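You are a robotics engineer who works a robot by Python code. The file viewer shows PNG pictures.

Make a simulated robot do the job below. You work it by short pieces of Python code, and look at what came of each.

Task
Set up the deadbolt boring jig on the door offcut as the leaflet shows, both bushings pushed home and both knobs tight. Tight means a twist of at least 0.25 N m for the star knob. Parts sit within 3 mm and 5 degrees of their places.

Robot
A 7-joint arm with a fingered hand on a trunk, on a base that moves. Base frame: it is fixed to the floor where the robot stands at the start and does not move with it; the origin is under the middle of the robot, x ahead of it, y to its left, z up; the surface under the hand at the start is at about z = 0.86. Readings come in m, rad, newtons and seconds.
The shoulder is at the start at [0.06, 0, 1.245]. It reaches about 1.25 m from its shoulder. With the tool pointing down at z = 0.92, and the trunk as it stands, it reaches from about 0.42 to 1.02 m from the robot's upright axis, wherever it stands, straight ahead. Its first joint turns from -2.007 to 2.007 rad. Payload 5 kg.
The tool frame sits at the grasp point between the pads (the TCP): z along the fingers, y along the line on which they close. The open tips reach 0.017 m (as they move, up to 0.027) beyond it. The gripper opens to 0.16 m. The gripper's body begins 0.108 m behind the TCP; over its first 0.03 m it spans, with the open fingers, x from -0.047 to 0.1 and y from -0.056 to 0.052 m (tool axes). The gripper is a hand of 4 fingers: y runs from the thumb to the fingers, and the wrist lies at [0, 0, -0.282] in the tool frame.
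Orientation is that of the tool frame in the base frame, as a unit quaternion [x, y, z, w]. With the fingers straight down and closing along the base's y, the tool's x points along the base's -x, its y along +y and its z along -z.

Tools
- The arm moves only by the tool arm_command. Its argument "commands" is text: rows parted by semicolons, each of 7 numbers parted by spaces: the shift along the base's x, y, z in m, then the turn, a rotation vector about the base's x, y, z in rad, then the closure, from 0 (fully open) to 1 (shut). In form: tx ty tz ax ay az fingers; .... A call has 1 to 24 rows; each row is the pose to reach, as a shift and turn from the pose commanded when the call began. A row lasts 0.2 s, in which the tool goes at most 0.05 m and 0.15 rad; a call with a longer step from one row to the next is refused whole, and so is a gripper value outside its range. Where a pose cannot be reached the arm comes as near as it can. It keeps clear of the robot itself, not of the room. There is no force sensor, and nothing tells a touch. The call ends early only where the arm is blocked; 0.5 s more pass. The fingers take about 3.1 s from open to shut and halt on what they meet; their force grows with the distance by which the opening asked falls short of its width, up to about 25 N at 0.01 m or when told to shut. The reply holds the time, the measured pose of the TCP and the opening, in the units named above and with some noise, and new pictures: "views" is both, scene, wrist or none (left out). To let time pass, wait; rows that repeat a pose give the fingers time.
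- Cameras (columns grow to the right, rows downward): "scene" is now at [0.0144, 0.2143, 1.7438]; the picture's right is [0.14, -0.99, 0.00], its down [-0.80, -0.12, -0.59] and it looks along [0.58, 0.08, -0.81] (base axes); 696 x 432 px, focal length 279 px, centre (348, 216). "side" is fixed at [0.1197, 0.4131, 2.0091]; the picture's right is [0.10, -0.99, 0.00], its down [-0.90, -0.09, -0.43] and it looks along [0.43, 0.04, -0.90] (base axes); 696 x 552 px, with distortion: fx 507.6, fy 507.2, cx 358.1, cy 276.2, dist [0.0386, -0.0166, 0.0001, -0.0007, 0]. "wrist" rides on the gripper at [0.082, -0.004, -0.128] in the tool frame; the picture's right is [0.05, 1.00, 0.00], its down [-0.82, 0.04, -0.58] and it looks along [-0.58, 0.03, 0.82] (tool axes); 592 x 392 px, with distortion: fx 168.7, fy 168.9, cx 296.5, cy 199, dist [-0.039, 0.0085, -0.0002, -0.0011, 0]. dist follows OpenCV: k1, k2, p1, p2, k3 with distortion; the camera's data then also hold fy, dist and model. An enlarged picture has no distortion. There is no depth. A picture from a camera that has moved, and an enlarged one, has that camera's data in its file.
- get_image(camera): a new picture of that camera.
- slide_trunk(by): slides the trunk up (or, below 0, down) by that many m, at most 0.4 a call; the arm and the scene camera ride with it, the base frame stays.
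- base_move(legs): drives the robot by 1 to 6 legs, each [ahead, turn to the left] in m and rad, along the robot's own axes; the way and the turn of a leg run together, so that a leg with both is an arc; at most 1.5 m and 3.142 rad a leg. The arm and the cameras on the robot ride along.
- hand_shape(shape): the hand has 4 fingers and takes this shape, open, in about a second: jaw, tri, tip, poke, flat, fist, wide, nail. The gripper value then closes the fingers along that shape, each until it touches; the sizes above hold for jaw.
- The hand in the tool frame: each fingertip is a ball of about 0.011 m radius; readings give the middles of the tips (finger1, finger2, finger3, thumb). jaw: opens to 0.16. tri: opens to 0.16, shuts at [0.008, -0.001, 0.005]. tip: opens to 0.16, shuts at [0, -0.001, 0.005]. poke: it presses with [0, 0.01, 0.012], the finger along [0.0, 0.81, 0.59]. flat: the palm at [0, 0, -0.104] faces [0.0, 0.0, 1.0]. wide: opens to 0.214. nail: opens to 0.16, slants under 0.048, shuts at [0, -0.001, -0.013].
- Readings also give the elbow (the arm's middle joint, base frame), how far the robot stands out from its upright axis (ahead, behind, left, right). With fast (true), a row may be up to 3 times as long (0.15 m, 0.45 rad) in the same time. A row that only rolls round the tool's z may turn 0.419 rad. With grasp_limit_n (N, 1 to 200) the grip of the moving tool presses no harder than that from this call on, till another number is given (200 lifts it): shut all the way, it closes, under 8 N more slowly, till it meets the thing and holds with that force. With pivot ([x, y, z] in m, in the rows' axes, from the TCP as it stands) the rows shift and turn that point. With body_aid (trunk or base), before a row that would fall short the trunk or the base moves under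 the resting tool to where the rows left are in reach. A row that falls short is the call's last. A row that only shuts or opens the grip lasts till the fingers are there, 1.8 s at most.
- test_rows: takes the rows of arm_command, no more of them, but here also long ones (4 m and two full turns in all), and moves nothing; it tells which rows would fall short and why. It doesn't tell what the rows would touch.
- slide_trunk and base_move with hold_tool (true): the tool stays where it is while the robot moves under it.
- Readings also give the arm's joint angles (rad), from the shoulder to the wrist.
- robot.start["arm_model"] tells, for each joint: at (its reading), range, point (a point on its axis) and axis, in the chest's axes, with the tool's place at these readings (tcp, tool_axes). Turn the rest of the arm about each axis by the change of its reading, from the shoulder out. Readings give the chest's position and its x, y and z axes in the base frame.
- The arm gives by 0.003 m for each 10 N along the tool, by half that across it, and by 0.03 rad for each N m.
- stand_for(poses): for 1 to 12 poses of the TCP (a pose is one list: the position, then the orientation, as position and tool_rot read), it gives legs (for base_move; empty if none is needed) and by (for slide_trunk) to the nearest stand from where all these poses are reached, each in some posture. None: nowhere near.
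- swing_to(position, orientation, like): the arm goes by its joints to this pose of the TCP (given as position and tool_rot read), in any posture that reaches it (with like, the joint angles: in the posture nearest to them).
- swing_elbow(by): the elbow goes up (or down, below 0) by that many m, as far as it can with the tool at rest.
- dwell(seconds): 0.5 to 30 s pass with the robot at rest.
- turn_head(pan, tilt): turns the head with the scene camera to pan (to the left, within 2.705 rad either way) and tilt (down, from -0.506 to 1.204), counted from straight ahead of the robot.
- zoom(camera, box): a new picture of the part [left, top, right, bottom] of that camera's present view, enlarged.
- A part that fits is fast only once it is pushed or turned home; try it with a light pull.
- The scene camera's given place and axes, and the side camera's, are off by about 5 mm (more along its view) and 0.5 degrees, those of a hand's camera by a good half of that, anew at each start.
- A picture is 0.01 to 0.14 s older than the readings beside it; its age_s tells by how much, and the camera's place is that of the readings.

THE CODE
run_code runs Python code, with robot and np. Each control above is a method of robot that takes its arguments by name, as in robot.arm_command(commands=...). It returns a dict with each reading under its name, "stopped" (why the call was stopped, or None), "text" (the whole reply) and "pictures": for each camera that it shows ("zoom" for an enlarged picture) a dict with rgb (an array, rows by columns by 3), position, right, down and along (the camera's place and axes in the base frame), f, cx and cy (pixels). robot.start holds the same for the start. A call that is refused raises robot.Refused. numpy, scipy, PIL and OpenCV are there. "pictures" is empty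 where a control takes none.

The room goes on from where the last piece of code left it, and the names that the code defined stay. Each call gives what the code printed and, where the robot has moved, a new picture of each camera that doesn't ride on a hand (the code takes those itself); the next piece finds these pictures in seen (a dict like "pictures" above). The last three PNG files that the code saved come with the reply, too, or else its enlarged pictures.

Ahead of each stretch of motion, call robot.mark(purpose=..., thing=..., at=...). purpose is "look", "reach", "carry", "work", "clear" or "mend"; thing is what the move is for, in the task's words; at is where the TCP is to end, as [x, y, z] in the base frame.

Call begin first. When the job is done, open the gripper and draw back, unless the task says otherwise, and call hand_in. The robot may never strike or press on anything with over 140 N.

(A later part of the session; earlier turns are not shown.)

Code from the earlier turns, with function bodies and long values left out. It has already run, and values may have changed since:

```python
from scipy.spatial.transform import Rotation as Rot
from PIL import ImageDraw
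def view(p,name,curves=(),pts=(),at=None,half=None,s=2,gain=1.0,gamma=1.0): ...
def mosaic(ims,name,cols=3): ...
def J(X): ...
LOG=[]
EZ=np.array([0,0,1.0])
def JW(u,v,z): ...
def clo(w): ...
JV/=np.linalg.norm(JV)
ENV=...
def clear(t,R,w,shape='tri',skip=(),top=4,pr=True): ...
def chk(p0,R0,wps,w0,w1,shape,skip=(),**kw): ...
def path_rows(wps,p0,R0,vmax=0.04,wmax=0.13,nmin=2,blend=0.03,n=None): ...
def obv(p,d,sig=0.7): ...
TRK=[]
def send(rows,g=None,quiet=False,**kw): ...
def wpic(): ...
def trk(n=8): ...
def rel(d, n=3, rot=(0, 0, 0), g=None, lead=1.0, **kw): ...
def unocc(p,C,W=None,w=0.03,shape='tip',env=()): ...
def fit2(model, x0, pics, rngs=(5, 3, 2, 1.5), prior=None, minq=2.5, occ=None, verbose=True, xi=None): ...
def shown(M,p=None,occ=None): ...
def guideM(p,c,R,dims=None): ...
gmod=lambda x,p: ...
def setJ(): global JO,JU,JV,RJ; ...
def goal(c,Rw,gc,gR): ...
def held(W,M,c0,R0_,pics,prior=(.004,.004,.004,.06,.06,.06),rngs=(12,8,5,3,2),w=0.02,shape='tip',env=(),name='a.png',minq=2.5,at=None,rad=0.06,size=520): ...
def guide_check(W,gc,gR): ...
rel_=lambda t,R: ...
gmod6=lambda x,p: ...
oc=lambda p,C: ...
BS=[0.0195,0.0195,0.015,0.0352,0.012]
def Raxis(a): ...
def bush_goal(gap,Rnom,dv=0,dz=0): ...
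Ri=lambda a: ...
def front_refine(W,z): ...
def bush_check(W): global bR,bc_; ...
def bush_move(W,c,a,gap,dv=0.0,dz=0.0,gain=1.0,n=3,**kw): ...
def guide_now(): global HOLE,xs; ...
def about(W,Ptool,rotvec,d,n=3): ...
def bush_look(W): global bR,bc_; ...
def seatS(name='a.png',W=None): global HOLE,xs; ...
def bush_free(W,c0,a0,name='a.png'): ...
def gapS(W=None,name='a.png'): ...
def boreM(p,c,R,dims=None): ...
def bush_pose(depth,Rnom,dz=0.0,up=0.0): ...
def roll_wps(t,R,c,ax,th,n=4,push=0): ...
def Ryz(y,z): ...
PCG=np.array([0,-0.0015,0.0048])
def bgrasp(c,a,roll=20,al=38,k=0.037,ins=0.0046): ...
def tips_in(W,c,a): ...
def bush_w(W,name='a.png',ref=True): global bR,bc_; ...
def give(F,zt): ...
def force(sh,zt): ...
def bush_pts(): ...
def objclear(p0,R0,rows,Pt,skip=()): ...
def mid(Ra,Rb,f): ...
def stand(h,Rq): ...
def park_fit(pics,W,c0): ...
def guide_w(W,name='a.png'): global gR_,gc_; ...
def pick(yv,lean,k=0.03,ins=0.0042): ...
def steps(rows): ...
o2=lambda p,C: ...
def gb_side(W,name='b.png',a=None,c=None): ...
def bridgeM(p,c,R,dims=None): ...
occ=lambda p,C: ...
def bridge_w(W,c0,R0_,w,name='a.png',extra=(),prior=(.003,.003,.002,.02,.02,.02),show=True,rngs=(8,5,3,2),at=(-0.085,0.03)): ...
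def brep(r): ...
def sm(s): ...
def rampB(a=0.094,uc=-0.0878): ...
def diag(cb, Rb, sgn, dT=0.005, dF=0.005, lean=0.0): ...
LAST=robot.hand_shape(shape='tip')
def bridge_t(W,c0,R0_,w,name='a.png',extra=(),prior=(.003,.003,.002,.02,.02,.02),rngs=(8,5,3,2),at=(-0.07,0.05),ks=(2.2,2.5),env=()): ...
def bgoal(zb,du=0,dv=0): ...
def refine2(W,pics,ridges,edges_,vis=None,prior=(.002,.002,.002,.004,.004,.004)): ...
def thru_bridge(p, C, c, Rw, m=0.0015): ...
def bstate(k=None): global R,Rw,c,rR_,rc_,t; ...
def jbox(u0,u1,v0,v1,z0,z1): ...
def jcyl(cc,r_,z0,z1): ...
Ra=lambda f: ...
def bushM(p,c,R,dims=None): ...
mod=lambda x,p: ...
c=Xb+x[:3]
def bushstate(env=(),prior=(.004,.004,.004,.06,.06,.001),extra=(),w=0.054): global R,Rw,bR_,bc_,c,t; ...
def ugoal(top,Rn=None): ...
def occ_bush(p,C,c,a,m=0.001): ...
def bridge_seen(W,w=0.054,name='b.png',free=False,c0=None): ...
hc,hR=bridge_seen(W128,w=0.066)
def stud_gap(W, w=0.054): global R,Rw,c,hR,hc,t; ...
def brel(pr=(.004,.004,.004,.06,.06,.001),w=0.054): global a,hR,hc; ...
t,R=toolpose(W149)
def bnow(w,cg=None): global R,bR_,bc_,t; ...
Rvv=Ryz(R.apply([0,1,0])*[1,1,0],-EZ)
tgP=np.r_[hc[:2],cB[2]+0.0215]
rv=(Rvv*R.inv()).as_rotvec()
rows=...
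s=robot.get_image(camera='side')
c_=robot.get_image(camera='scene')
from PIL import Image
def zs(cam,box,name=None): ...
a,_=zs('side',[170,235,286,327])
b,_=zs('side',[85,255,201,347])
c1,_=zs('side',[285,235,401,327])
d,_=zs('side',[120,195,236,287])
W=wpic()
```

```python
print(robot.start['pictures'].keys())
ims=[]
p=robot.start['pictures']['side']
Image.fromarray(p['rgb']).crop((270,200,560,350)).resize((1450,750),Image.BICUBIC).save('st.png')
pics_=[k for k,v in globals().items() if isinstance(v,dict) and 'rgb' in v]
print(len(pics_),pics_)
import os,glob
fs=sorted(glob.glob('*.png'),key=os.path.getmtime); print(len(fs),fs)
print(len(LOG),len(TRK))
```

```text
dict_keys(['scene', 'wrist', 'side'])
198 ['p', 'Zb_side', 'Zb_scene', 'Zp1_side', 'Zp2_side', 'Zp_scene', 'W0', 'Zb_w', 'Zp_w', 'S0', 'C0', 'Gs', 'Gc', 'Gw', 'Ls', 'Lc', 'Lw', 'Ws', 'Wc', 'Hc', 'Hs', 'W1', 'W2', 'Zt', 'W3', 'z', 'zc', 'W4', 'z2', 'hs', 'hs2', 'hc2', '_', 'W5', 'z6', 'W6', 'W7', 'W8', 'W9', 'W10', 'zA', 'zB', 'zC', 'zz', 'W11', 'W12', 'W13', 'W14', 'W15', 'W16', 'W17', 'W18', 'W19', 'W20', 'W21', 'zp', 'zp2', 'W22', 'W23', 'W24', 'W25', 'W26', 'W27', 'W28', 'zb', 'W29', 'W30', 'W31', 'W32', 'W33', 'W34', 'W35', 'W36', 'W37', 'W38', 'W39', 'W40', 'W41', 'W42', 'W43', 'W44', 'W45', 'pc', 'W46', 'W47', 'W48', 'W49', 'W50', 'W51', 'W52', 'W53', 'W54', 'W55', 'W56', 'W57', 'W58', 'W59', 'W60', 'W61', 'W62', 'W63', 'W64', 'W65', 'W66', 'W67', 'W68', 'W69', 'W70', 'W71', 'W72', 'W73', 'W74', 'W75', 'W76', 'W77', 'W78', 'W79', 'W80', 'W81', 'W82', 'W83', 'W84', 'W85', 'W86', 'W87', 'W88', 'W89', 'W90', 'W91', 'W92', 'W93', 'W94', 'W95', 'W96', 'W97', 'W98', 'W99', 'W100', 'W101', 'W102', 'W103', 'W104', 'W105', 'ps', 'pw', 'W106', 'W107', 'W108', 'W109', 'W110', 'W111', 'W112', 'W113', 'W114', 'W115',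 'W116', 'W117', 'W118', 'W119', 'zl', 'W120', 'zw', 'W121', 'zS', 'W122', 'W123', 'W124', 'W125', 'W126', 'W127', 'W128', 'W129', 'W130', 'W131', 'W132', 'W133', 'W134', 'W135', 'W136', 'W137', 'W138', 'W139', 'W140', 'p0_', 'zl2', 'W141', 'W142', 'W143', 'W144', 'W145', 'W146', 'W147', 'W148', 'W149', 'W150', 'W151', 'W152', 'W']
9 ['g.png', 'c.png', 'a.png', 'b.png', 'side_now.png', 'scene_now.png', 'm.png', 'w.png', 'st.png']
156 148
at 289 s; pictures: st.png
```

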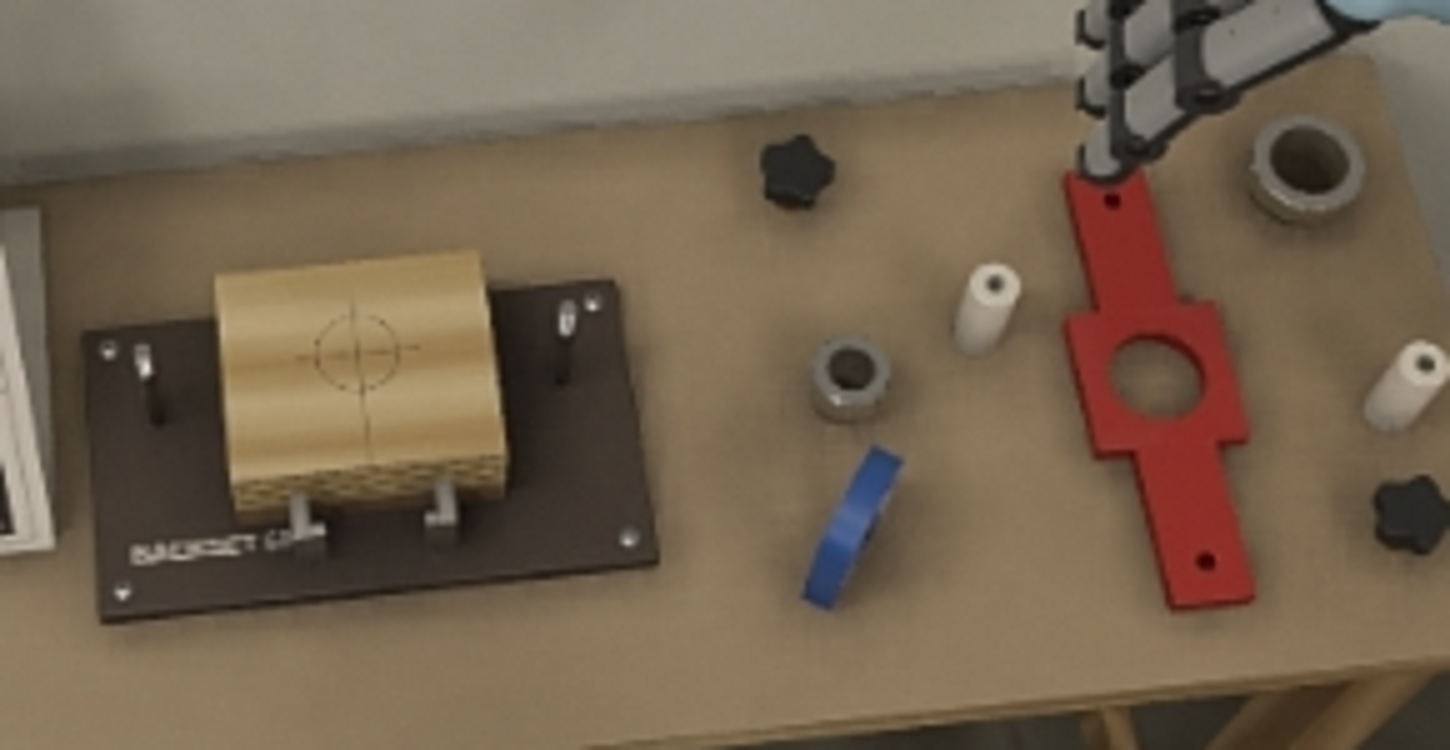

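```python
print(type(LOG[0]), LOG[0] if len(str(LOG[0]))<600 else str(LOG[0])[:600])
ims=[]
for k in range(56,104):
    Wk=globals()['W%d'%k]; im=Image.fromarray(Wk['rgb']).crop((176,90,416,270)); d=ImageDraw.Draw(im); d.text((2,2),str(k),fill=(255,255,0)); ims.append(im)
mosaic(ims,'m.png',8)
```

```text
<class 'dict'> {'stopped': None, 'text': "t: 3.6\nposition: [0.7253, 0.2009, 0.9746]\ntool_rot: [-0.259, 0.966, -0.001, 0.001]\nopening: 0.052\nshape: tri\nfingertips: [[0.0297, 0.0364, 0.0062], [-0.0005, 0.0357, 0.0061], [-0.0297, 0.1252, -0.0149], [0.0001, -0.0393, 0.0042]]\njoint angles: [-0.024, 0.773, 0.374, 1.714, -0.394, 0.726, -1.496]\nelbow: [0.4358, 0.025, 1.577]\njoints allow a turn about the tool's z of: [5.585, -1.92]\ntrunk travel left (down, up): [-0.6, 0.39]\nrobot x, y, heading: [0.0006, 0.0003, 0.001]\nstands out: [0.794, 0.31, 0.35, 0.35]\nchest position: [0.0006, -0.0002, 1.2453]\nchest a
at 289 s; pictures: m.png
```

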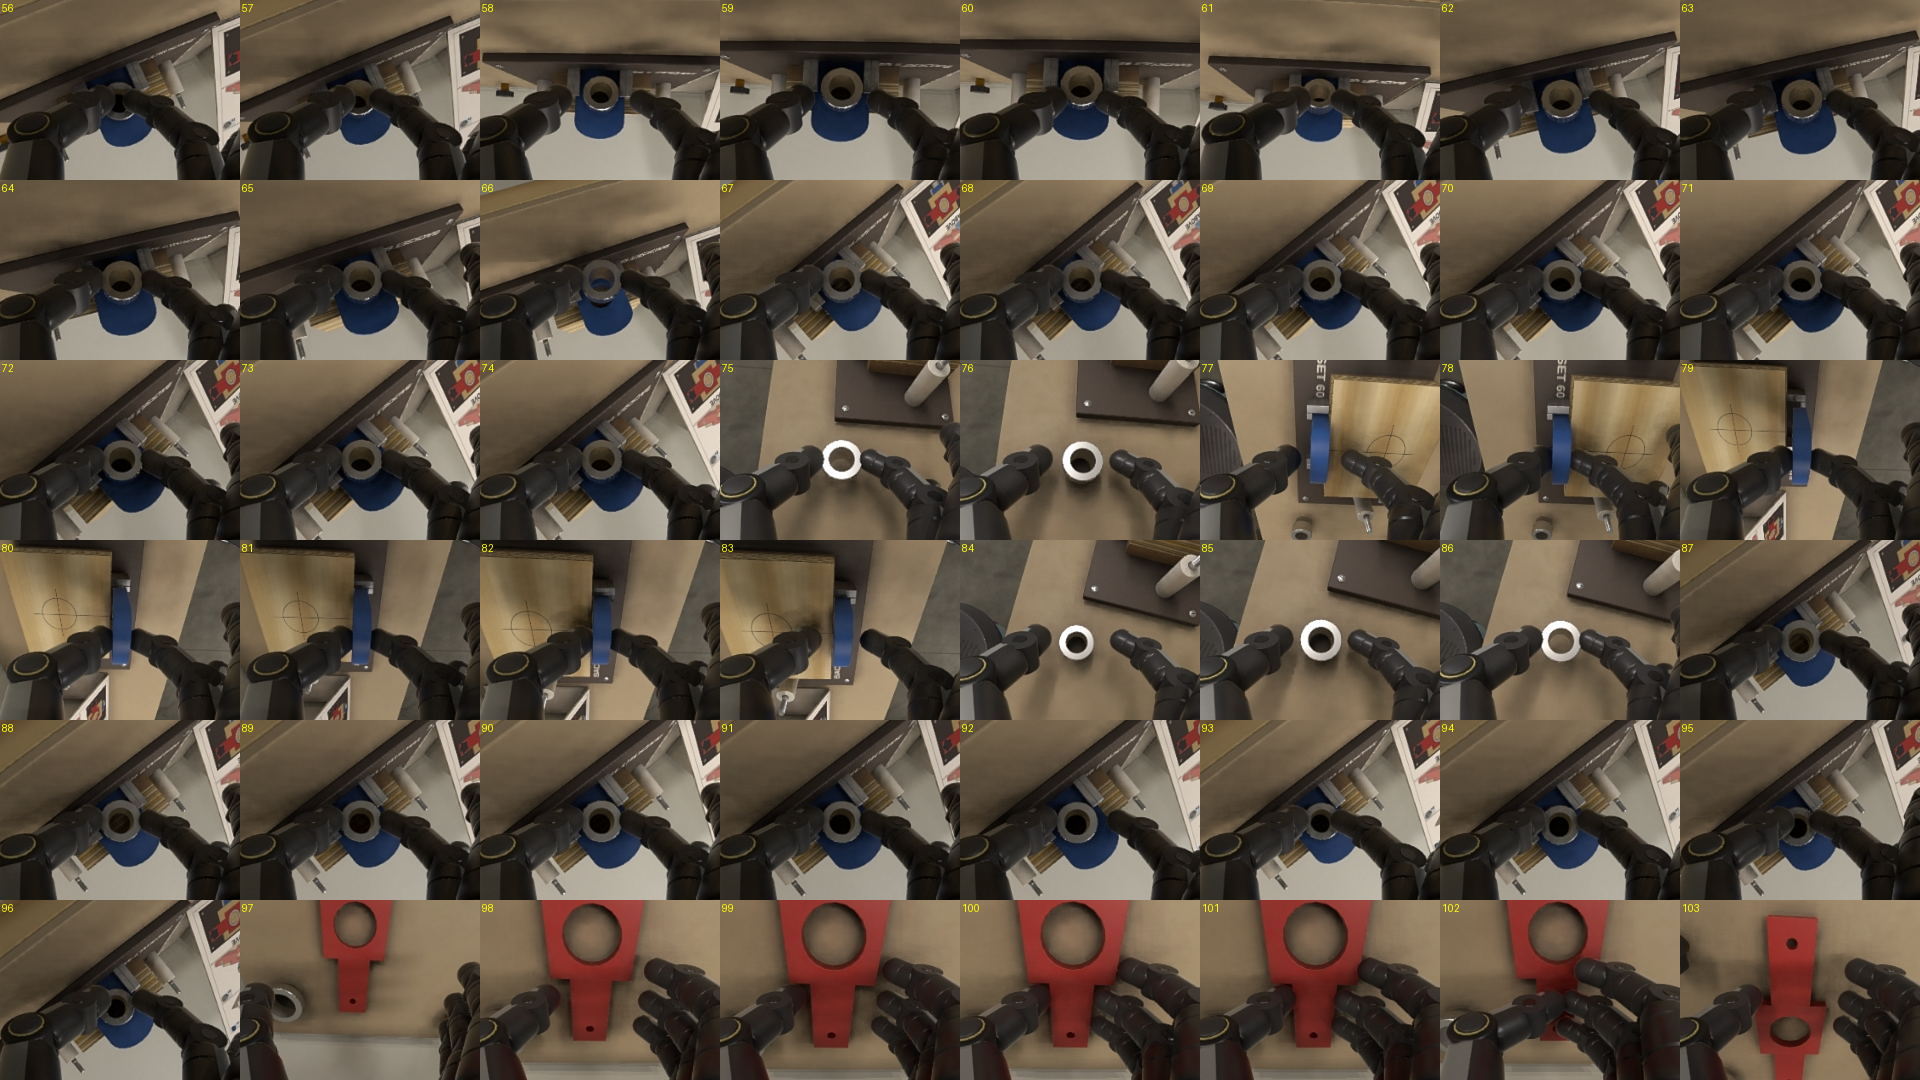

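```python
names={id(v):k for k,v in globals().items() if isinstance(v,dict) and 'rgb' in v and k[0]=='W' and k[1:].isdigit()}
for p_,c_,R_,m_ in TRK:
    nm=names.get(id(p_))
    if nm and (int(nm[1:])>=116 or 84<=int(nm[1:])<=97):
        print(nm,'cmd J',np.round(J(c_)*1000,1),'meas-cmd',np.round((J(m_)-J(c_))*1000,1),'open',p_['stop'].get('opening') if isinstance(p_['stop'],dict) else p_['stop'])
ims=[]
for k in range(121,153):
    Wk=globals()['W%d'%k]; im=Image.fromarray(Wk['rgb']).crop((176,90,416,270)); d=ImageDraw.Draw(im); d.text((2,2),str(k),fill=(255,255,0)); ims.append(im)
mosaic(ims,'m.png',8)
```

```text
W84 cmd J [-773.5  -49.7  -24.2] meas-cmd [ 685.1 -148.   947.6] open 83
W85 cmd J [-776.9  -49.5  -52.7] meas-cmd [ 683.9 -146.8  948.4] open 84
W86 cmd J [-776.9  -49.5  -33.5] meas-cmd [ 683.6 -148.4  948.4] open 85
W87 cmd J [-801.3  149.2  -38.5] meas-cmd [ 682.8 -147.   947.3] open 86
W88 cmd J [-798.5  146.7  -40.6] meas-cmd [ 683.9 -146.7  946.2] open 87
W89 cmd J [-789.5  146.8  -39.2] meas-cmd [ 684.1 -146.5  947. ] open 88
W90 cmd J [-780.7  147.   -39.4] meas-cmd [ 680.6 -146.3  947.4] open 89
W91 cmd J [-773.3  147.9  -40.5] meas-cmd [ 675.2 -146.2  948.6] open 90
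W92 cmd J [-780.9  148.2  -39.1] meas-cmd [ 681.3 -143.7  949.2] open 91
W93 cmd J [-801.9  146.8  -39.1] meas-cmd [ 683.2 -147.6  947.9] open 92
W94 cmd J [-787.3  150.9  -40.2] meas-cmd [ 681.4 -147.8  947.1] open 93
W95 cmd J [-781.3  151.2  -40.2] meas-cmd [ 673.8 -143.6  948.2] open 94
W96 cmd J [-804.7  155.2  -39.9] meas-cmd [ 685.2 -148.2  949.4] open 95
W97 cmd J [-665.  -235.3    6.8] meas-cmd [ 685.4 -147.3  947. ] open 96
W116 cmd J [-681.8  145.5   25.4] meas-cmd [ 685.  -146.8  946.6] open 115
W117 cmd J [-681.7  146.9   12.3] meas-cmd [ 684.1 -146.3  947.5] open 116
W118 cmd J [-680.8  146.4   -3.5] meas-cmd [ 684.  -146.7  950.1] open 117
W119 cmd J [-680.8  146.4   -2.5] meas-cmd [ 684.3 -146.3  948.8] open 118
W120 cmd J [-610.1 -342.8  -58.3] meas-cmd [ 683.  -144.7  949.4] open 119
W121 cmd J [-609.9 -346.1  -62.9] meas-cmd [ 684.1 -145.7  947.9] open 120
W122 cmd J [-683.3  148.3   21. ] meas-cmd [ 686.1 -145.3  950. ] open 121
W123 cmd J [-685.   148.7    6.5] meas-cmd [ 685.7 -146.1  951.3] open 122
W124 cmd J [-686.9  148.7    8.5] meas-cmd [ 683.8 -146.7  949.3] open 123
W125 cmd J [-685.8  148.7    8.6] meas-cmd [ 684.5 -146.   948.9] open 124
W126 cmd J [-686.3  149.1   26.9] meas-cmd [ 683.9 -146.1  947.9] open 126
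W127 cmd J [-686.3  150.2   10.4] meas-cmd [ 685.3 -145.8  959.2] open 127
W128 cmd J [-685.5  149.6    8. ] meas-cmd [ 684.3 -145.7  949.5] open 129
W129 cmd J [-685.5  149.6    6.2] meas-cmd [ 683.5 -146.8  948.6] open 130
W130 cmd J [-685.5  149.6   10.7] meas-cmd [ 683.4 -145.8  946.4] open 131
W131 cmd J [-685.5  149.    17.2] meas-cmd [ 684.9 -147.   946.6] open 132
W132 cmd J [-685.5  149.    21.2] meas-cmd [ 684.4 -145.9  949. ] open 133
W133 cmd J [-685.5  148.3   14.7] meas-cmd [ 683.8 -146.1  948.8] open 134
W134 cmd J [-685.5  148.5    2.2] meas-cmd [ 683.8 -145.7  953.2] open 135
W135 cmd J [-686.   149.    11.7] meas-cmd [ 685.3 -146.7  945.5] open 136
W136 cmd J [-686.   149.    21.2] meas-cmd [ 683.  -144.7  948.3] open 137
W137 cmd J [-685.7  148.5    9.2] meas-cmd [ 685.  -146.2  948.1] open 138
W138 cmd J [-686.5  149.3    8.9] meas-cmd [ 683.6 -147.3  947. ] open 139
W139 cmd J [-686.5  149.3   -0.6] meas-cmd [ 684.  -146.5  955.8] open 140
W140 cmd J [-686.5  149.7    9.6] meas-cmd [ 684.3 -146.8  947.1] open 141
W141 cmd J [-686.3  149.4    7.6] meas-cmd [ 684.6 -146.3  948.5] open 142
W142 cmd J [-686.6  149.6    5.8] meas-cmd [ 685.2 -146.8  948.9] open 143
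W143 cmd J [-686.6  147.5    5.8] meas-cmd [ 684.3 -146.6  949.9] open 144
W144 cmd J [-686.6  146.3    5.8] meas-cmd [ 683.2 -146.   949.2] open 145
W145 cmd J [-686.6  144.3    5.8] meas-cmd [ 684.5 -146.5  948. ] open 146
W146 cmd J [-685.6  148.    26.4] meas-cmd [ 683.9 -145.   948.9] open 148
W147 cmd J [-685.6  149.2   18.9] meas-cmd [ 684.4 -146.2  951.5] open 149
W148 cmd J [-684.6  149.2    2.9] meas-cmd [ 684.7 -152.5  961.6] open 150
W149 cmd J [-684.7  146.8    7.3] meas-cmd [ 684.4 -147.1  949.8] open 152
W150 cmd J [-684.7  140.2    7.3] meas-cmd [ 682.7 -144.6  949.1] open 155
W151 cmd J [-684.7  137.2    7.3] meas-cmd [ 683.  -144.7  948.2] open 157
W152 cmd J [-684.3  145.9   27.5] meas-cmd [ 684.5 -146.5  948.5] open 159
at 289 s; pictures: m.png
```

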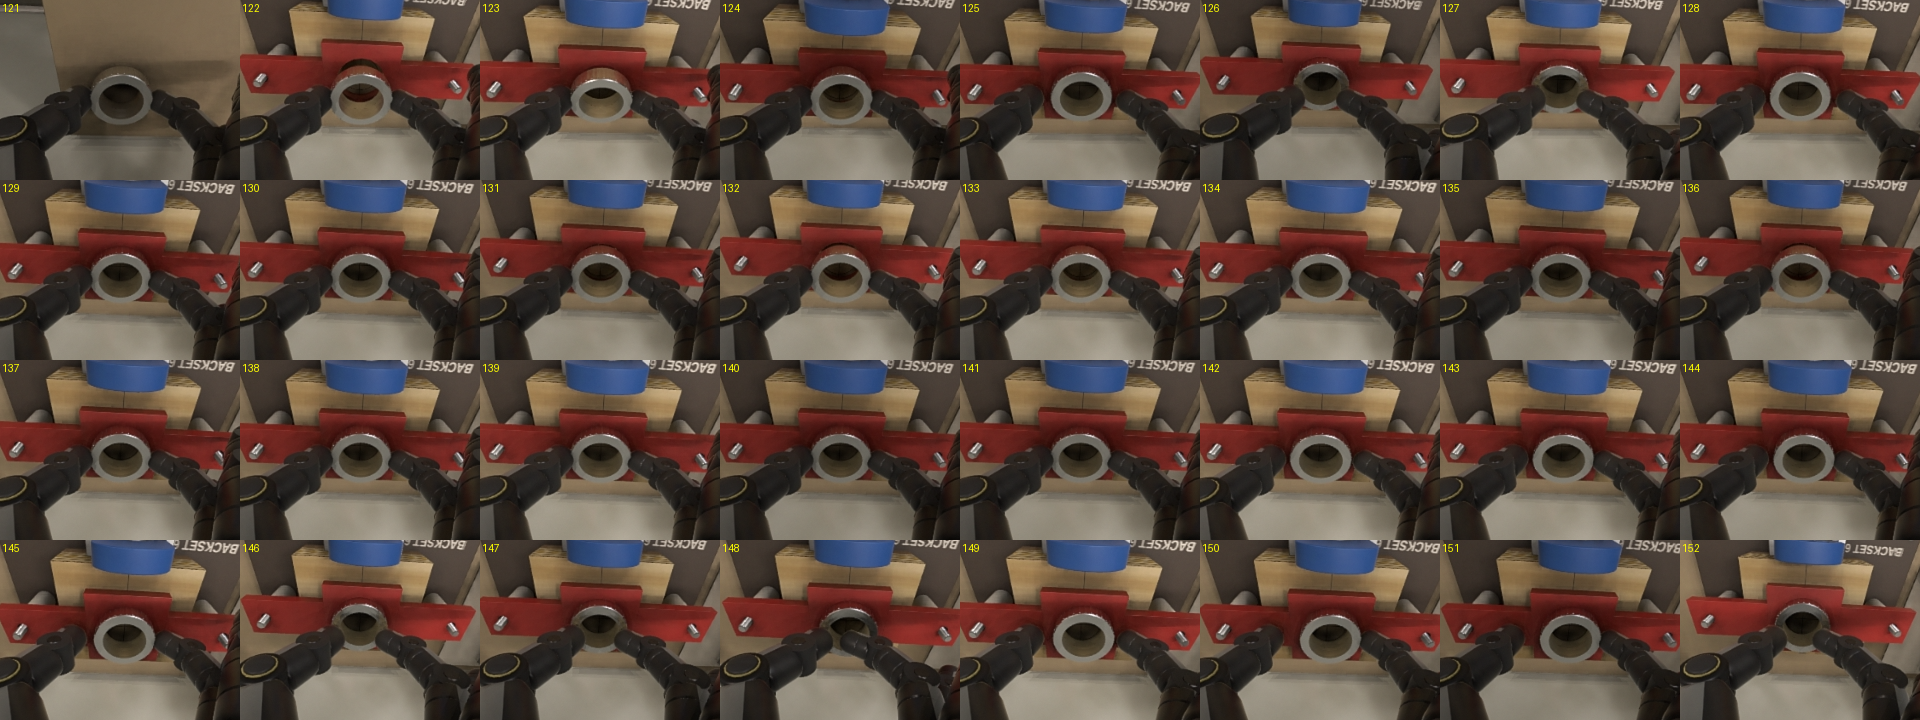

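```python
print(BS)
off=np.array([684.0,-146.7,947.5])
for p_,c_,R_,m_ in TRK:
    nm=names.get(id(p_))
    if nm and (46<=int(nm[1:])<=74 or 87<=int(nm[1:])<=96):
        print(nm,'meas J',np.round(J(m_)*1000,1),'short',np.round((J(c_)-J(m_))*1000+off,1))
ims=[]
for k in [69,70,71,72,73,74,87,88,89,90,91,92,93,94,95,96]:
    Wk=globals()['W%d'%k]; a_=(255*(Wk['rgb']/255.)**0.6).astype(np.uint8); im=Image.fromarray(a_).crop((246,140,346,240)).resize((450,450),Image.BICUBIC); d=ImageDraw.Draw(im); d.text((2,2),str(k),fill=(255,255,0)); ims.append(im)
mosaic(ims,'m.png',4)
```

```text
[0.0195, 0.0195, 0.015, 0.0352, 0.01186]
W46 meas J [-101.9    2.8  907.8] short [-0.7 -1.3 -0.3]
W47 meas J [-115.9    5.2  908.5] short [-0.3 -1.8 -0.3]
W48 meas J [-104.1    4.   910.4] short [ 0.1 -0.6 -0.3]
W49 meas J [-104.1    4.   910.4] short [ 0.1 -0.6 -0.3]
W50 meas J [-104.1    0.9  912.2] short [ 0.1  0.7 -0.7]
W51 meas J [-98.9   1.7 910.9] short [2.1 0.3 0.4]
W52 meas J [-96.8   3.9 913.7] short [ 2.1 -0.2 -1.1]
W53 meas J [-97.8   2.2 912.8] short [ 3.   1.6 -0.2]
W54 meas J [-116.2    2.1  909.4] short [-2.  -0.3  0.8]
W55 meas J [-112.1    1.1  911.4] short [ 2.9 -0.6 -0.4]
W56 meas J [-111.     1.4  910.7] short [ 9.7 -0.  -1.9]
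W57 meas J [-122.3    2.9  911.6] short [-0.9 -1.2 -1.4]
W58 meas J [-128.7    7.2  916.9] short [ 0.2 -0.9 -0.5]
W59 meas J [-101.     6.5  917.3] short [-0.4 -1.4  0.9]
W60 meas J [-101.2    5.6  918.8] short [-1.4 -0.4  0.2]
W61 meas J [-137.4    2.8  921.7] short [ 1.  -0.5  1.1]
W62 meas J [-106.9   -0.4  906.4] short [ 0.2 -1.3  0.8]
W63 meas J [-103.5    0.6  906.2] short [ 0.5 -1.3 -0.3]
W64 meas J [-101.7    1.   904.7] short [ 0.3 -1.5  0.9]
W65 meas J [-101.9   -0.4  909.9] short [ 0.2 -0.3  1.5]
W66 meas J [-133.6    0.2  910.9] short [-0.1 -0.9 -0. ]
W67 meas J [-116.3   -1.7  908.1] short [ 0.6 -0.5  1.2]
W68 meas J [-115.1   -0.6  908.2] short [ 2.2 -0.9  2.3]
W69 meas J [-101.1   -1.4  911.3] short [-0.8 -0.1 -0.8]
W70 meas J [-97.2  -1.1 909.2] short [ 0.5 -0.  -0.1]
W71 meas J [-96.3  -0.2 908.6] short [ 5.6  0.5 -1. ]
W72 meas J [-96.   -0.2 908.5] short [ 9.2  1.5 -1.9]
W73 meas J [-99.9  -1.2 909.2] short [-0.9  0.5 -0.5]
W74 meas J [-102.8   -1.3  907.8] short [-1.4  0.5  0.9]
W87 meas J [-118.5    2.2  908.8] short [1.2 0.3 0.2]
W88 meas J [-114.5    0.   905.6] short [ 0.1 -0.   1.3]
W89 meas J [-105.4    0.3  907.8] short [-0.1 -0.2  0.5]
W90 meas J [-100.1    0.7  908. ] short [ 3.4 -0.4  0.1]
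W91 meas J [-98.1   1.8 908.1] short [ 8.8 -0.5 -1.1]
W92 meas J [-99.5   4.5 910.1] short [ 2.7 -3.  -1.7]
W93 meas J [-118.7   -0.8  908.8] short [ 0.8  0.9 -0.4]
W94 meas J [-105.9    3.1  906.9] short [2.6 1.1 0.4]
W95 meas J [-107.6    7.6  908. ] short [10.2 -3.1 -0.7]
W96 meas J [-119.6    7.1  909.5] short [-1.2  1.5 -1.9]
at 289 s; pictures: m.png
```

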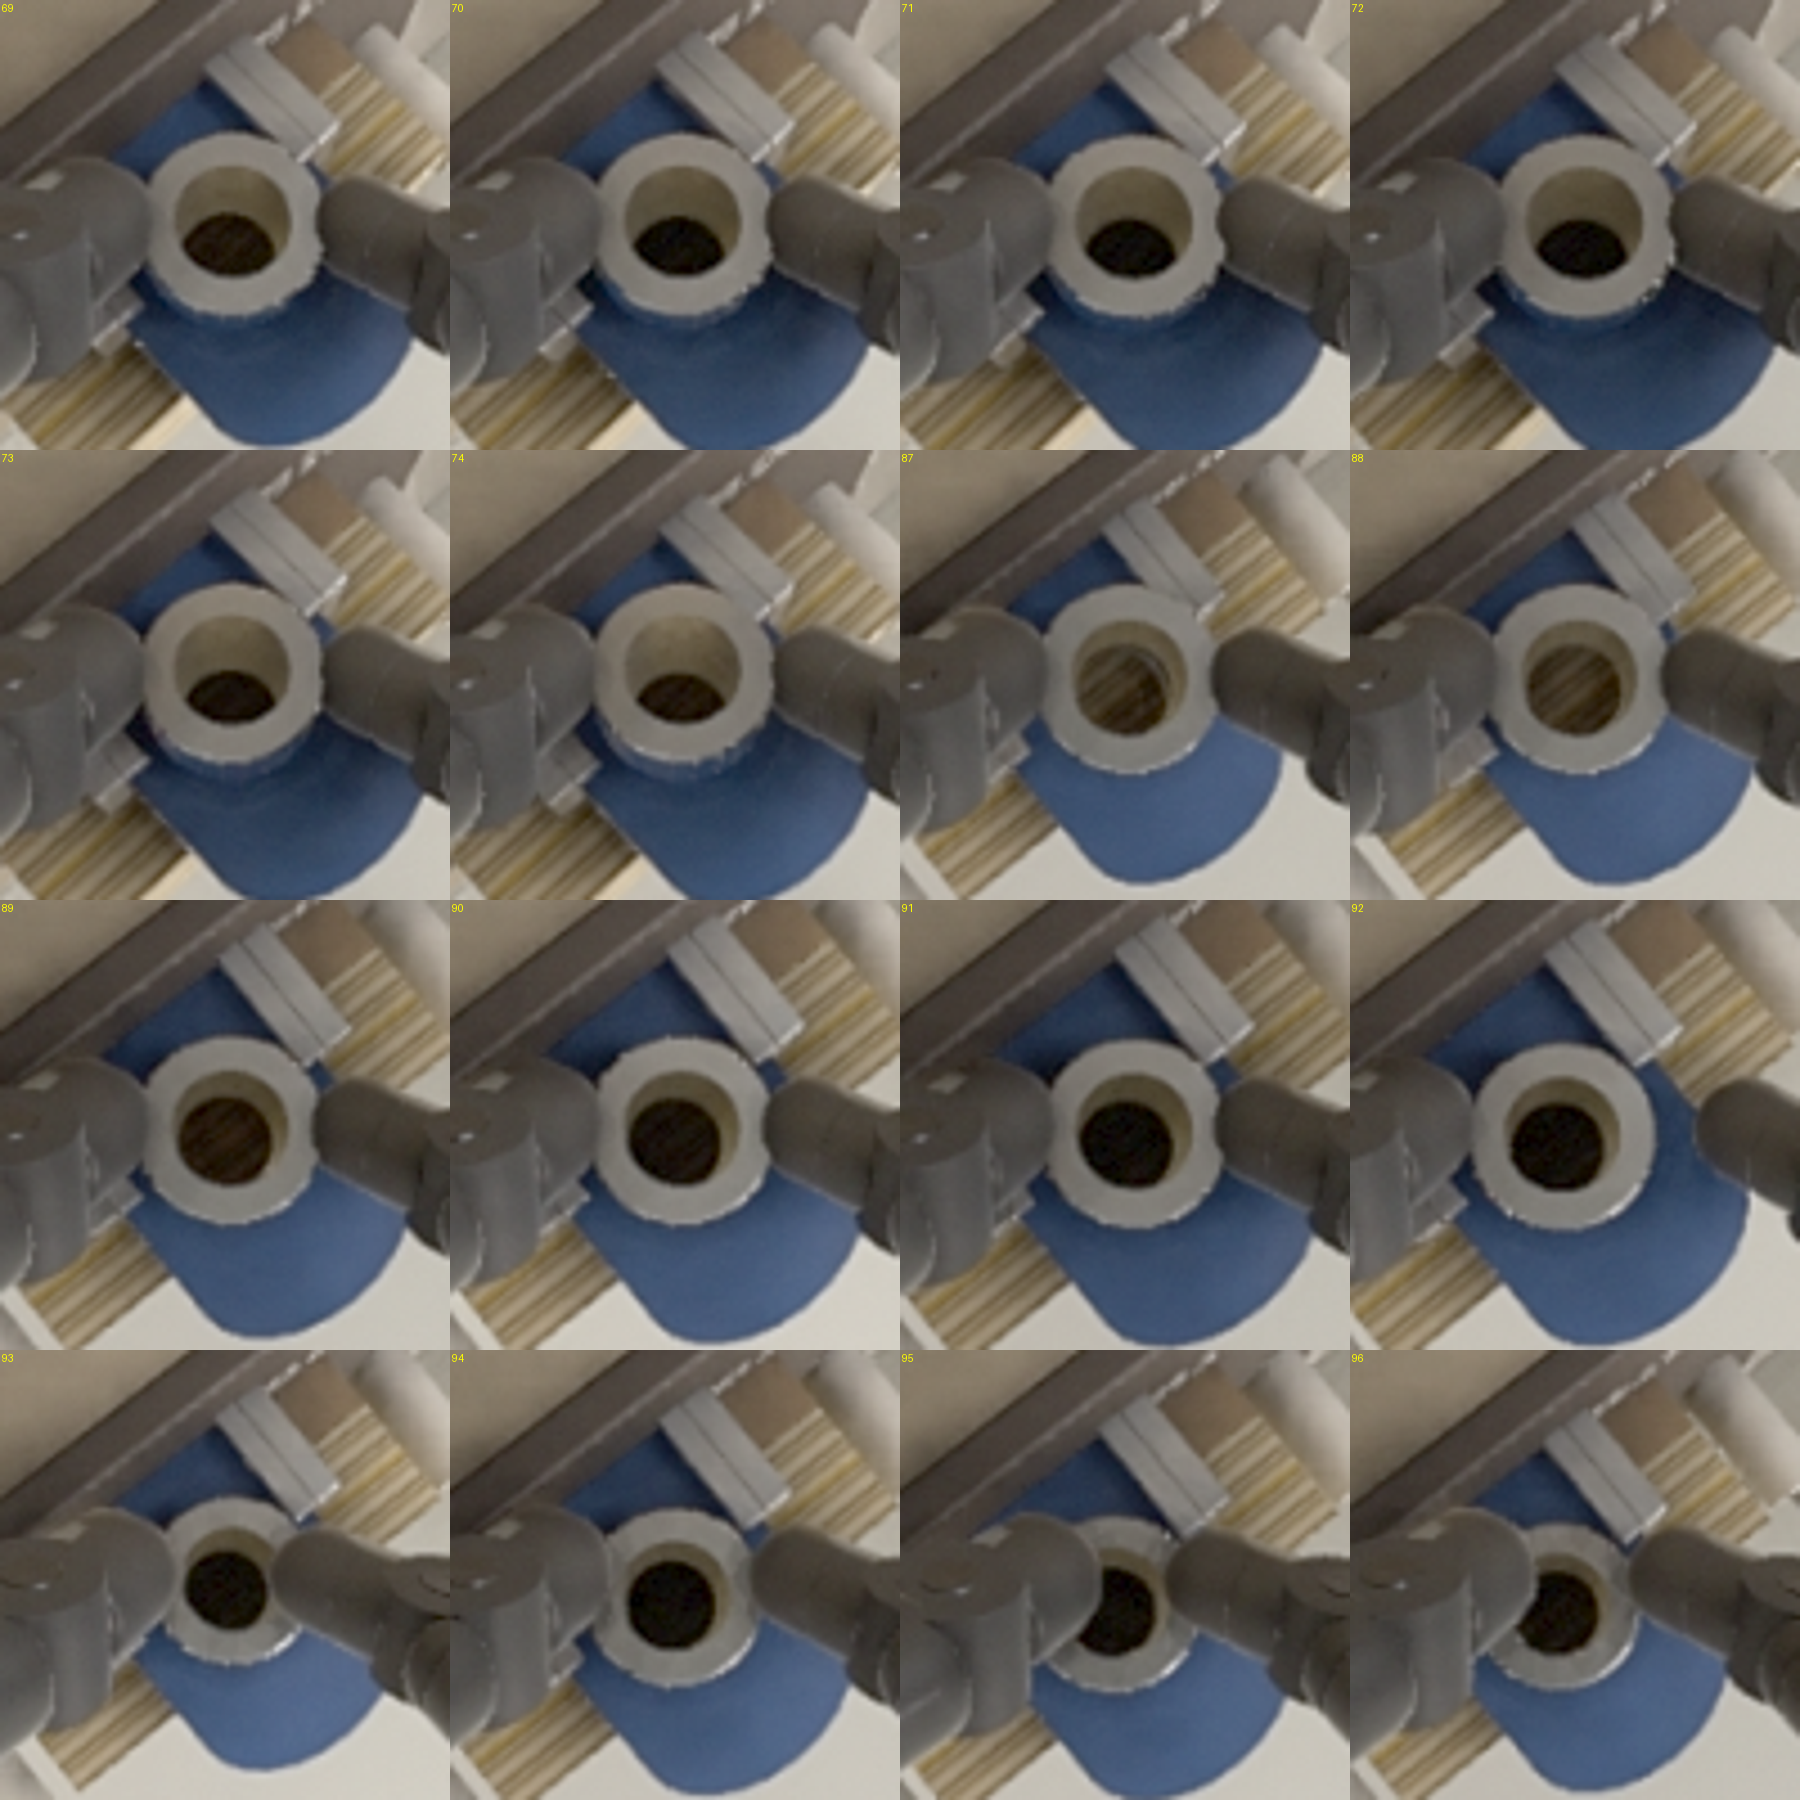

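```python
ENV['bushL']=jcyl(JW(0,0,0),0.0295,0.937,0.953)
W=bnow(0.0255)
Rv0=Ryz(JV,-EZ)
for a_ in (0,30,40,45,50,55,60,65,70,110,125,140):
    Rr=Rot.from_rotvec(-EZ*np.radians(a_))*Rv0
    print(a_,clear(JW(0,0,0.9545),Rr,0.054,'tip',skip=('bushL','bridgeA','bridgeB'),pr=False)[:3])
print(LAST['text'])
```

```text
fit [-0.0001 -0.0017  0.0006  0.0037  0.0029  0.    ] n [177] med 0.12
top [ 0.     -0.0006  0.9533] axis deg (u,v) [-0.12  0.24] in tool [0.0006 0.0003 0.0223] tool [ 0.0006 -0.0009  0.9756]
[array([0.0004, 0.0202, 0.0158]), array([ 0.0006, -0.0261,  0.019 ])]
fit [-0.0009 -0.0006  0.0006 -0.0006  0.0043 -0.0005] n [176, 183] med 0.17
hole [-0.0003  0.0004  0.9376] bridge tilt [-0.25  0.02] shank end - hole [ 0.0003 -0.0009 -0.0109] shoulder - hole [ 0.0003 -0.0009  0.0001]
0 [(11.6, 'block', 'f2'), (12.1, 'block', 'th'), (15.6, 'studL', 'f3')]
30 [(4.9, 'studL', 'f1'), (11.6, 'block', 'f2'), (12.1, 'block', 'th')]
40 [(11.6, 'block', 'f2'), (12.1, 'block', 'th'), (19.1, 'guide', 'th')]
45 [(11.6, 'block', 'f2'), (12.1, 'block', 'th'), (16.1, 'guide', 'th')]
50 [(11.6, 'block', 'f2'), (12.1, 'block', 'th'), (13.5, 'guide', 'th')]
55 [(11.3, 'guide', 'th'), (11.6, 'block', 'f2'), (12.1, 'block', 'th')]
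60 [(9.3, 'guide', 'th'), (11.6, 'block', 'f2'), (12.1, 'block', 'th')]
65 [(7.6, 'guide', 'th'), (11.6, 'block', 'f2'), (12.1, 'block', 'th')]
70 [(6.2, 'guide', 'th'), (11.6, 'block', 'f2'), (12.1, 'block', 'th')]
110 [(6.2, 'guide', 'th'), (11.6, 'block', 'f2'), (12.1, 'block', 'th')]
125 [(11.3, 'guide', 'th'), (11.6, 'block', 'f2'), (12.1, 'block', 'th')]
140 [(11.6, 'block', 'f2'), (12.1, 'block', 'th'), (19.1, 'guide', 'th')]
t: 289.5
position: [0.6485, 0.5051, 0.976]
tool_rot: [-0.109, 0.994, 0.001, 0.001]
opening: 0.0238
shape: tip
fingertips: [[0.0294, 0.1224, -0.0127], [0.0001, 0.0205, 0.0065], [-0.0305, 0.1238, -0.0149], [0.0001, -0.0258, 0.0033]]
joint angles: [-0.586, 0.869, 0.194, 1.454, -0.201, 0.836, -0.939]
elbow: [0.3939, 0.2347, 1.5359]
joints allow a turn about the tool's z of: [4.712, -2.618]
trunk travel left (down, up): [-0.6, 0.39]
robot x, y, heading: [0.0006, 0.0003, 0.001]
stands out: [0.716, 0.31, 0.65, 0.35]
chest position: [-0.0004, 0.0004, 1.2448]
chest axes: [[1.0, 0.0, -0.0001], [0.0, 1.0, -0.0003], [0.0001, 0.0003, 1.0]]
head pan, tilt: [0.145, 0.944]
at 289 s; pictures: a.png, b.png
```

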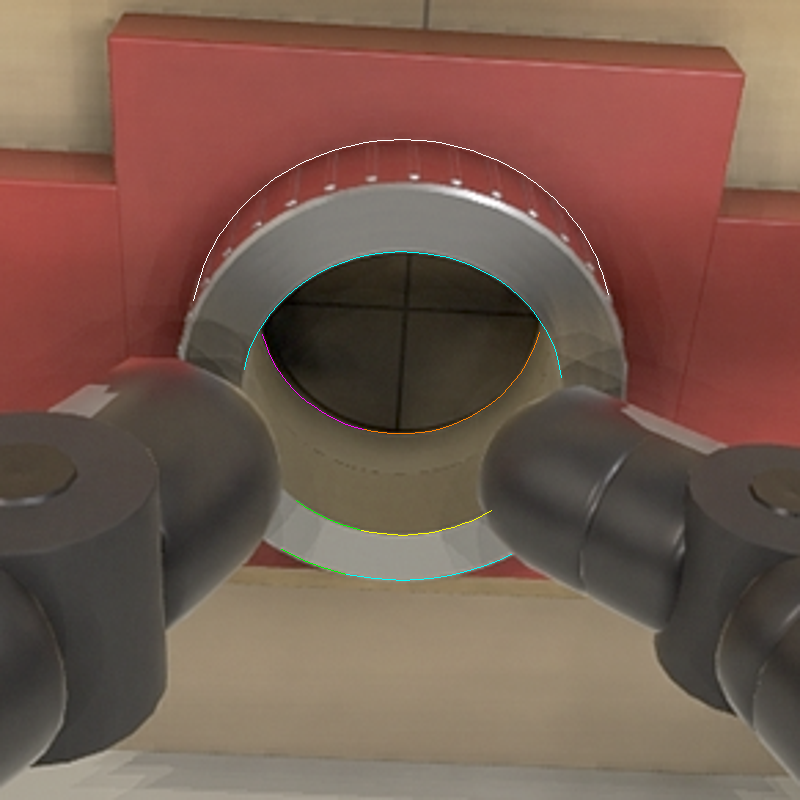

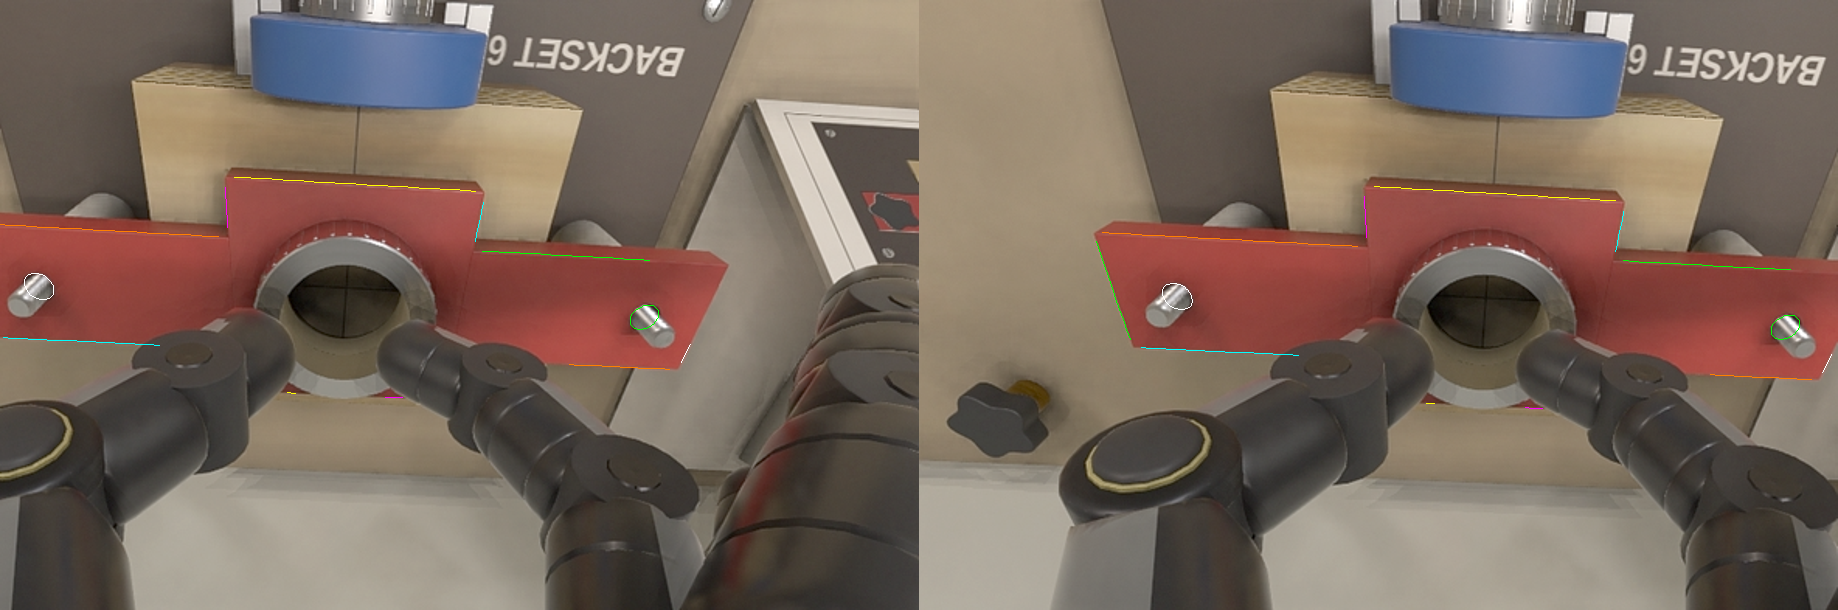

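```python
W153=W
gt=c-EZ*0.0028-Rv0.apply(PCG)
robot.mark(purpose='mend',thing='large bushing',at=[float(x) for x in gt])
rows=[np.zeros(6)]+path_rows([(gt,Rv0)],t,R,n=4)
print(np.round(np.array(rows)*1000,1))
r=send(rows,[clo(0.067)]*5)
W154=bnow(0.066)
```

```text
[[  0.    0.    0.    0.    0.    0. ]
 [ -0.1   0.2  -2.5  -0.1   0.2  -0.6]
 [ -0.5   0.8 -10.1  -0.3   0.9  -2.3]
 [ -0.8   1.4 -17.7  -0.5   1.6  -4.1]
 [ -1.    1.6 -20.3  -0.6   1.8  -4.6]]
{'t': 291.9, 'stopped': None, 'position': [0.6485, 0.5065, 0.9553], 'tool_rot': [-0.103, 0.995, -0.001, 0.001], 'opening': 0.0666, 'joint angles': [-0.59, 0.895, 0.188, 1.454, -0.204, 0.81, -0.929]}
tips [[0.0296, 0.1241, -0.0147], [0.0004, 0.0437, 0.006], [-0.0301, 0.1244, -0.0149], [0.0008, -0.0458, 0.0037]] chest [-0.0004, 0.0004, 1.2448]
fit [ 0.0011 -0.0025  0.0002  0.0013  0.0043 -0.    ] n [230] med 0.14
top [ 0.001  -0.0017  0.9529] axis deg (u,v) [-0.23  0.13] in tool [ 0.0001 -0.001   0.0025] tool [ 0.0011 -0.0007  0.9555]
[array([-0.0001,  0.0447, -0.0034]), array([-0.001 , -0.0448, -0.0012])]
fit [ 0.0004 -0.0014  0.     -0.0013  0.0035 -0.002 ] n [141, 180] med 0.21
hole [ 0.0008 -0.0007  0.937 ] bridge tilt [-0.21 -0.03] shank end - hole [ 0.0002 -0.0009 -0.0108] shoulder - hole [ 0.0002 -0.0009  0.0002]
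at 292 s; pictures: scene, side, a.png, b.png
```

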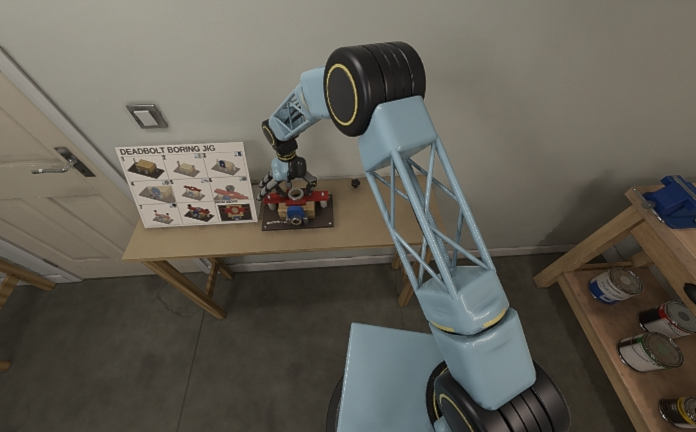

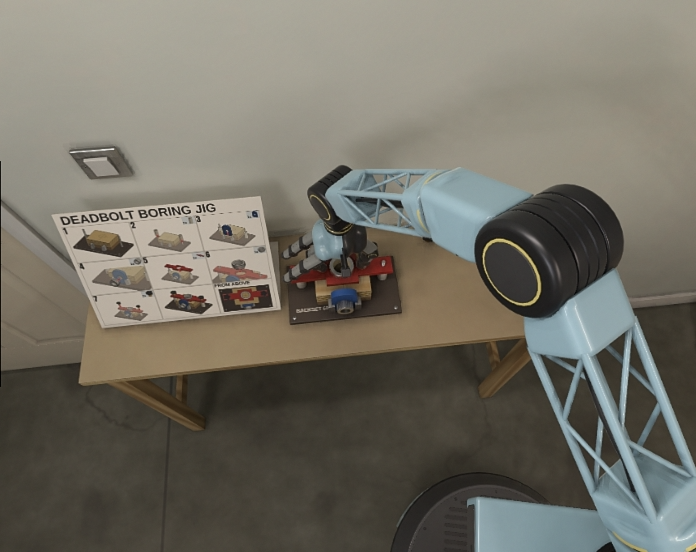

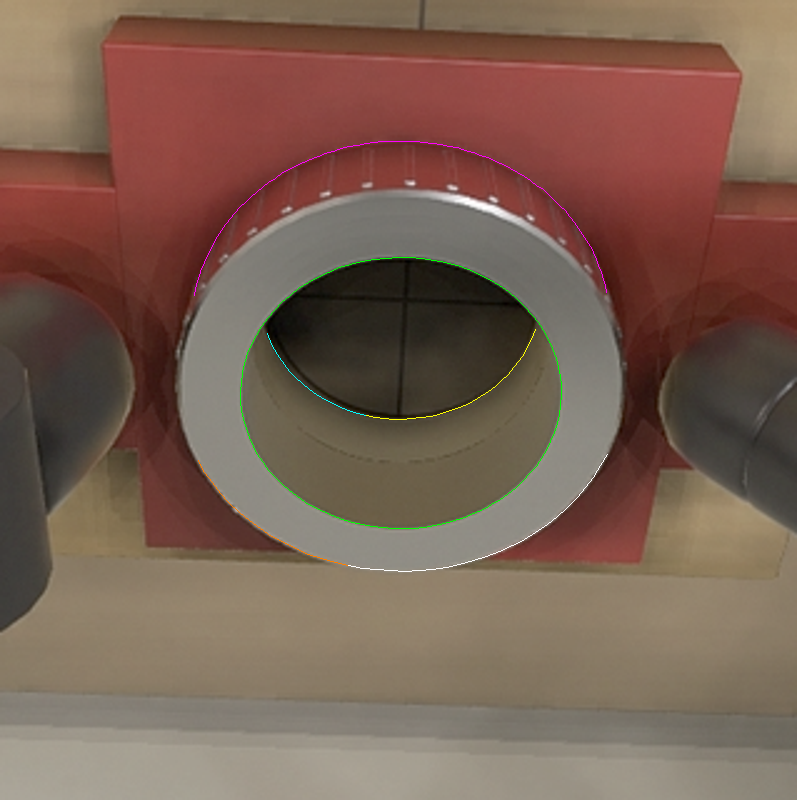

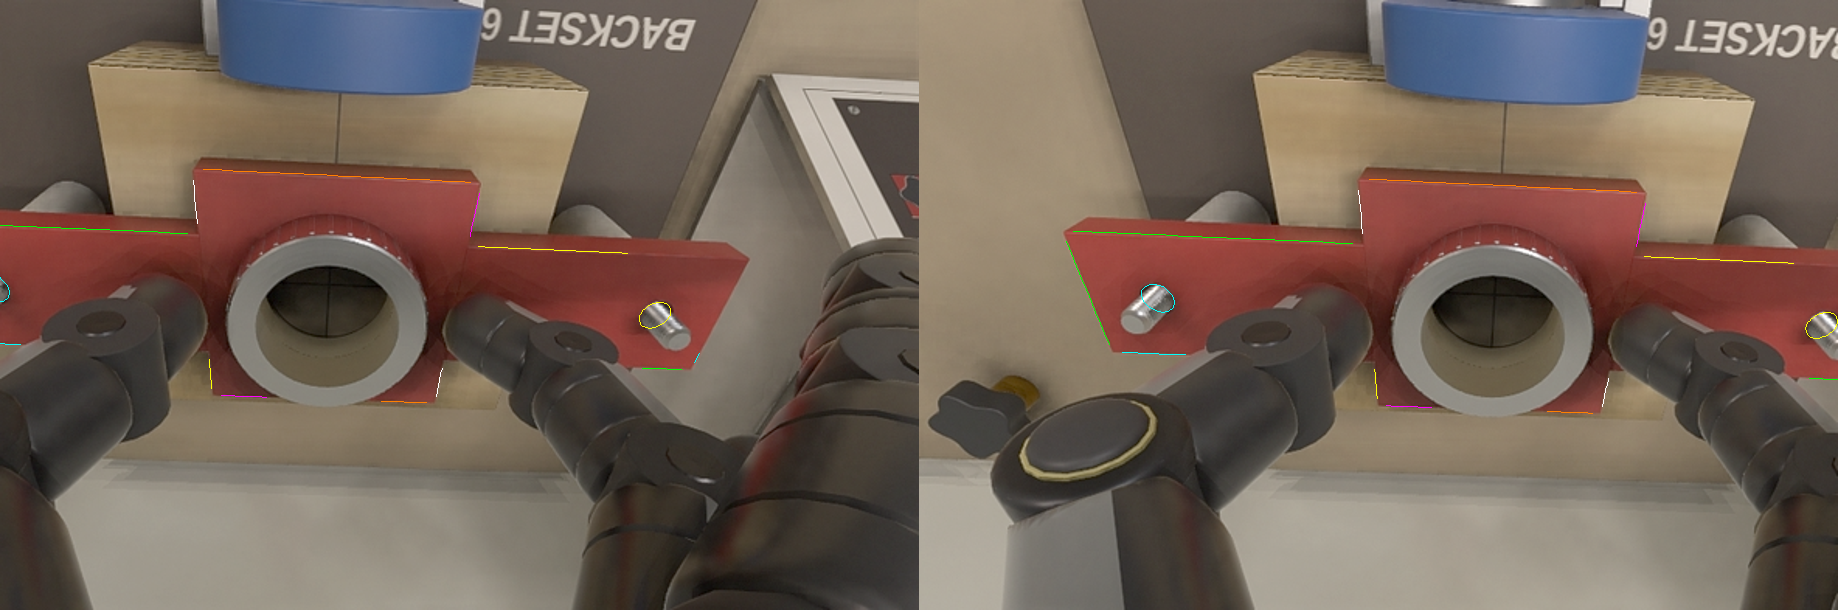

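```python
r=send([np.r_[0,0,-0.0009,0,0,0]]*2,[clo(0.052),clo(0.041)])
W155=bnow(0.054)
hole0=hc.copy()
Rr=Rot.from_rotvec(-EZ*np.radians(52))*R
gt,gR=ugoal(hole0+EZ*(0.0267+0.005),Rr)
wps=[(t+EZ*0.035,R),(t+EZ*0.125,mid(R,gR,0.4)),(gt+EZ*0.11,mid(R,gR,0.7)),(gt+EZ*0.03,gR),(gt,gR)]
rows=chk(t,R,wps,0.054,0.054,'tip',skip=('bushL','bridgeA','bridgeB'),n=16,blend=0.02); print(steps(rows)); print(np.round(np.array(rows)*1000,1))
```

```text
{'t': 293.4, 'stopped': None, 'position': [0.6486, 0.5046, 0.9549], 'tool_rot': [-0.103, 0.995, -0.002, 0.0], 'opening': 0.051, 'joint angles': [-0.592, 0.895, 0.188, 1.454, -0.204, 0.81, -0.927]}
tips [[0.0298, 0.1056, -0.0009], [-0.001, 0.0348, 0.0048], [-0.0305, 0.105, -0.0009], [-0.0002, -0.0365, 0.003]] chest [-0.0005, 0.0005, 1.2448]
fit [-0.     -0.0019  0.0008  0.0005  0.0028 -0.    ] n [230] med 0.13
top [ 0.0001 -0.0008  0.9535] axis deg (u,v) [-0.15  0.06] in tool [ 0.     -0.0005  0.0015] tool [ 0.0001 -0.0003  0.955 ]
[array([ 0.0012,  0.0353, -0.0034]), array([ 0.0001, -0.036 , -0.0015])]
fit [-0.0007 -0.0008  0.0006 -0.002   0.0014 -0.001 ] n [138, 170] med 0.22
hole [-0.0001  0.0001  0.9376] bridge tilt [-0.1  -0.09] shank end - hole [ 0.0001 -0.0009 -0.0108] shoulder - hole [ 0.0001 -0.0009  0.0002]
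16 rows; least clearance [(16.2, 'studL', 'f1', 0), (18.9, 'guide', 'th', 15), (20.9, 'leaflet', 'f3', 1)]
(np.float64(0.023847321110774145), 0.07991609555562873)
[[  -0.     0.     6.1    0.     0.    -0. ]
 [  -0.     0.    24.4   -0.    -0.    -3.9]
 [  -0.     0.    46.3   -0.1   -0.1  -47.6]
 [  -0.     0.    66.2   -0.2   -0.3 -126. ]
 [  -0.     0.    86.    -0.4   -0.5 -205.9]
 [  -0.     0.   105.9   -0.6   -0.7 -285.8]
 [   0.     0.   121.3   -0.7   -0.9 -365.7]
 [   0.     0.2  125.3   -0.9   -1.2 -445.7]
 [   0.     0.5  125.5   -1.    -1.4 -525.6]
 [   0.1    0.7  124.3   -1.2   -1.6 -605.5]
 [   0.1    0.8  110.8   -1.3   -1.8 -685.4]
 [   0.1    0.8   87.6   -1.5   -2.  -765.3]
 [   0.1    0.8   64.2   -1.6   -2.2 -845.2]
 [   0.1    0.8   40.3   -1.7   -2.3 -898.7]
 [   0.1    0.8   22.    -1.8   -2.3 -907.6]
 [   0.1    0.8   15.8   -1.8   -2.3 -907.6]]
at 293 s; pictures: scene, side, a.png, b.png
```

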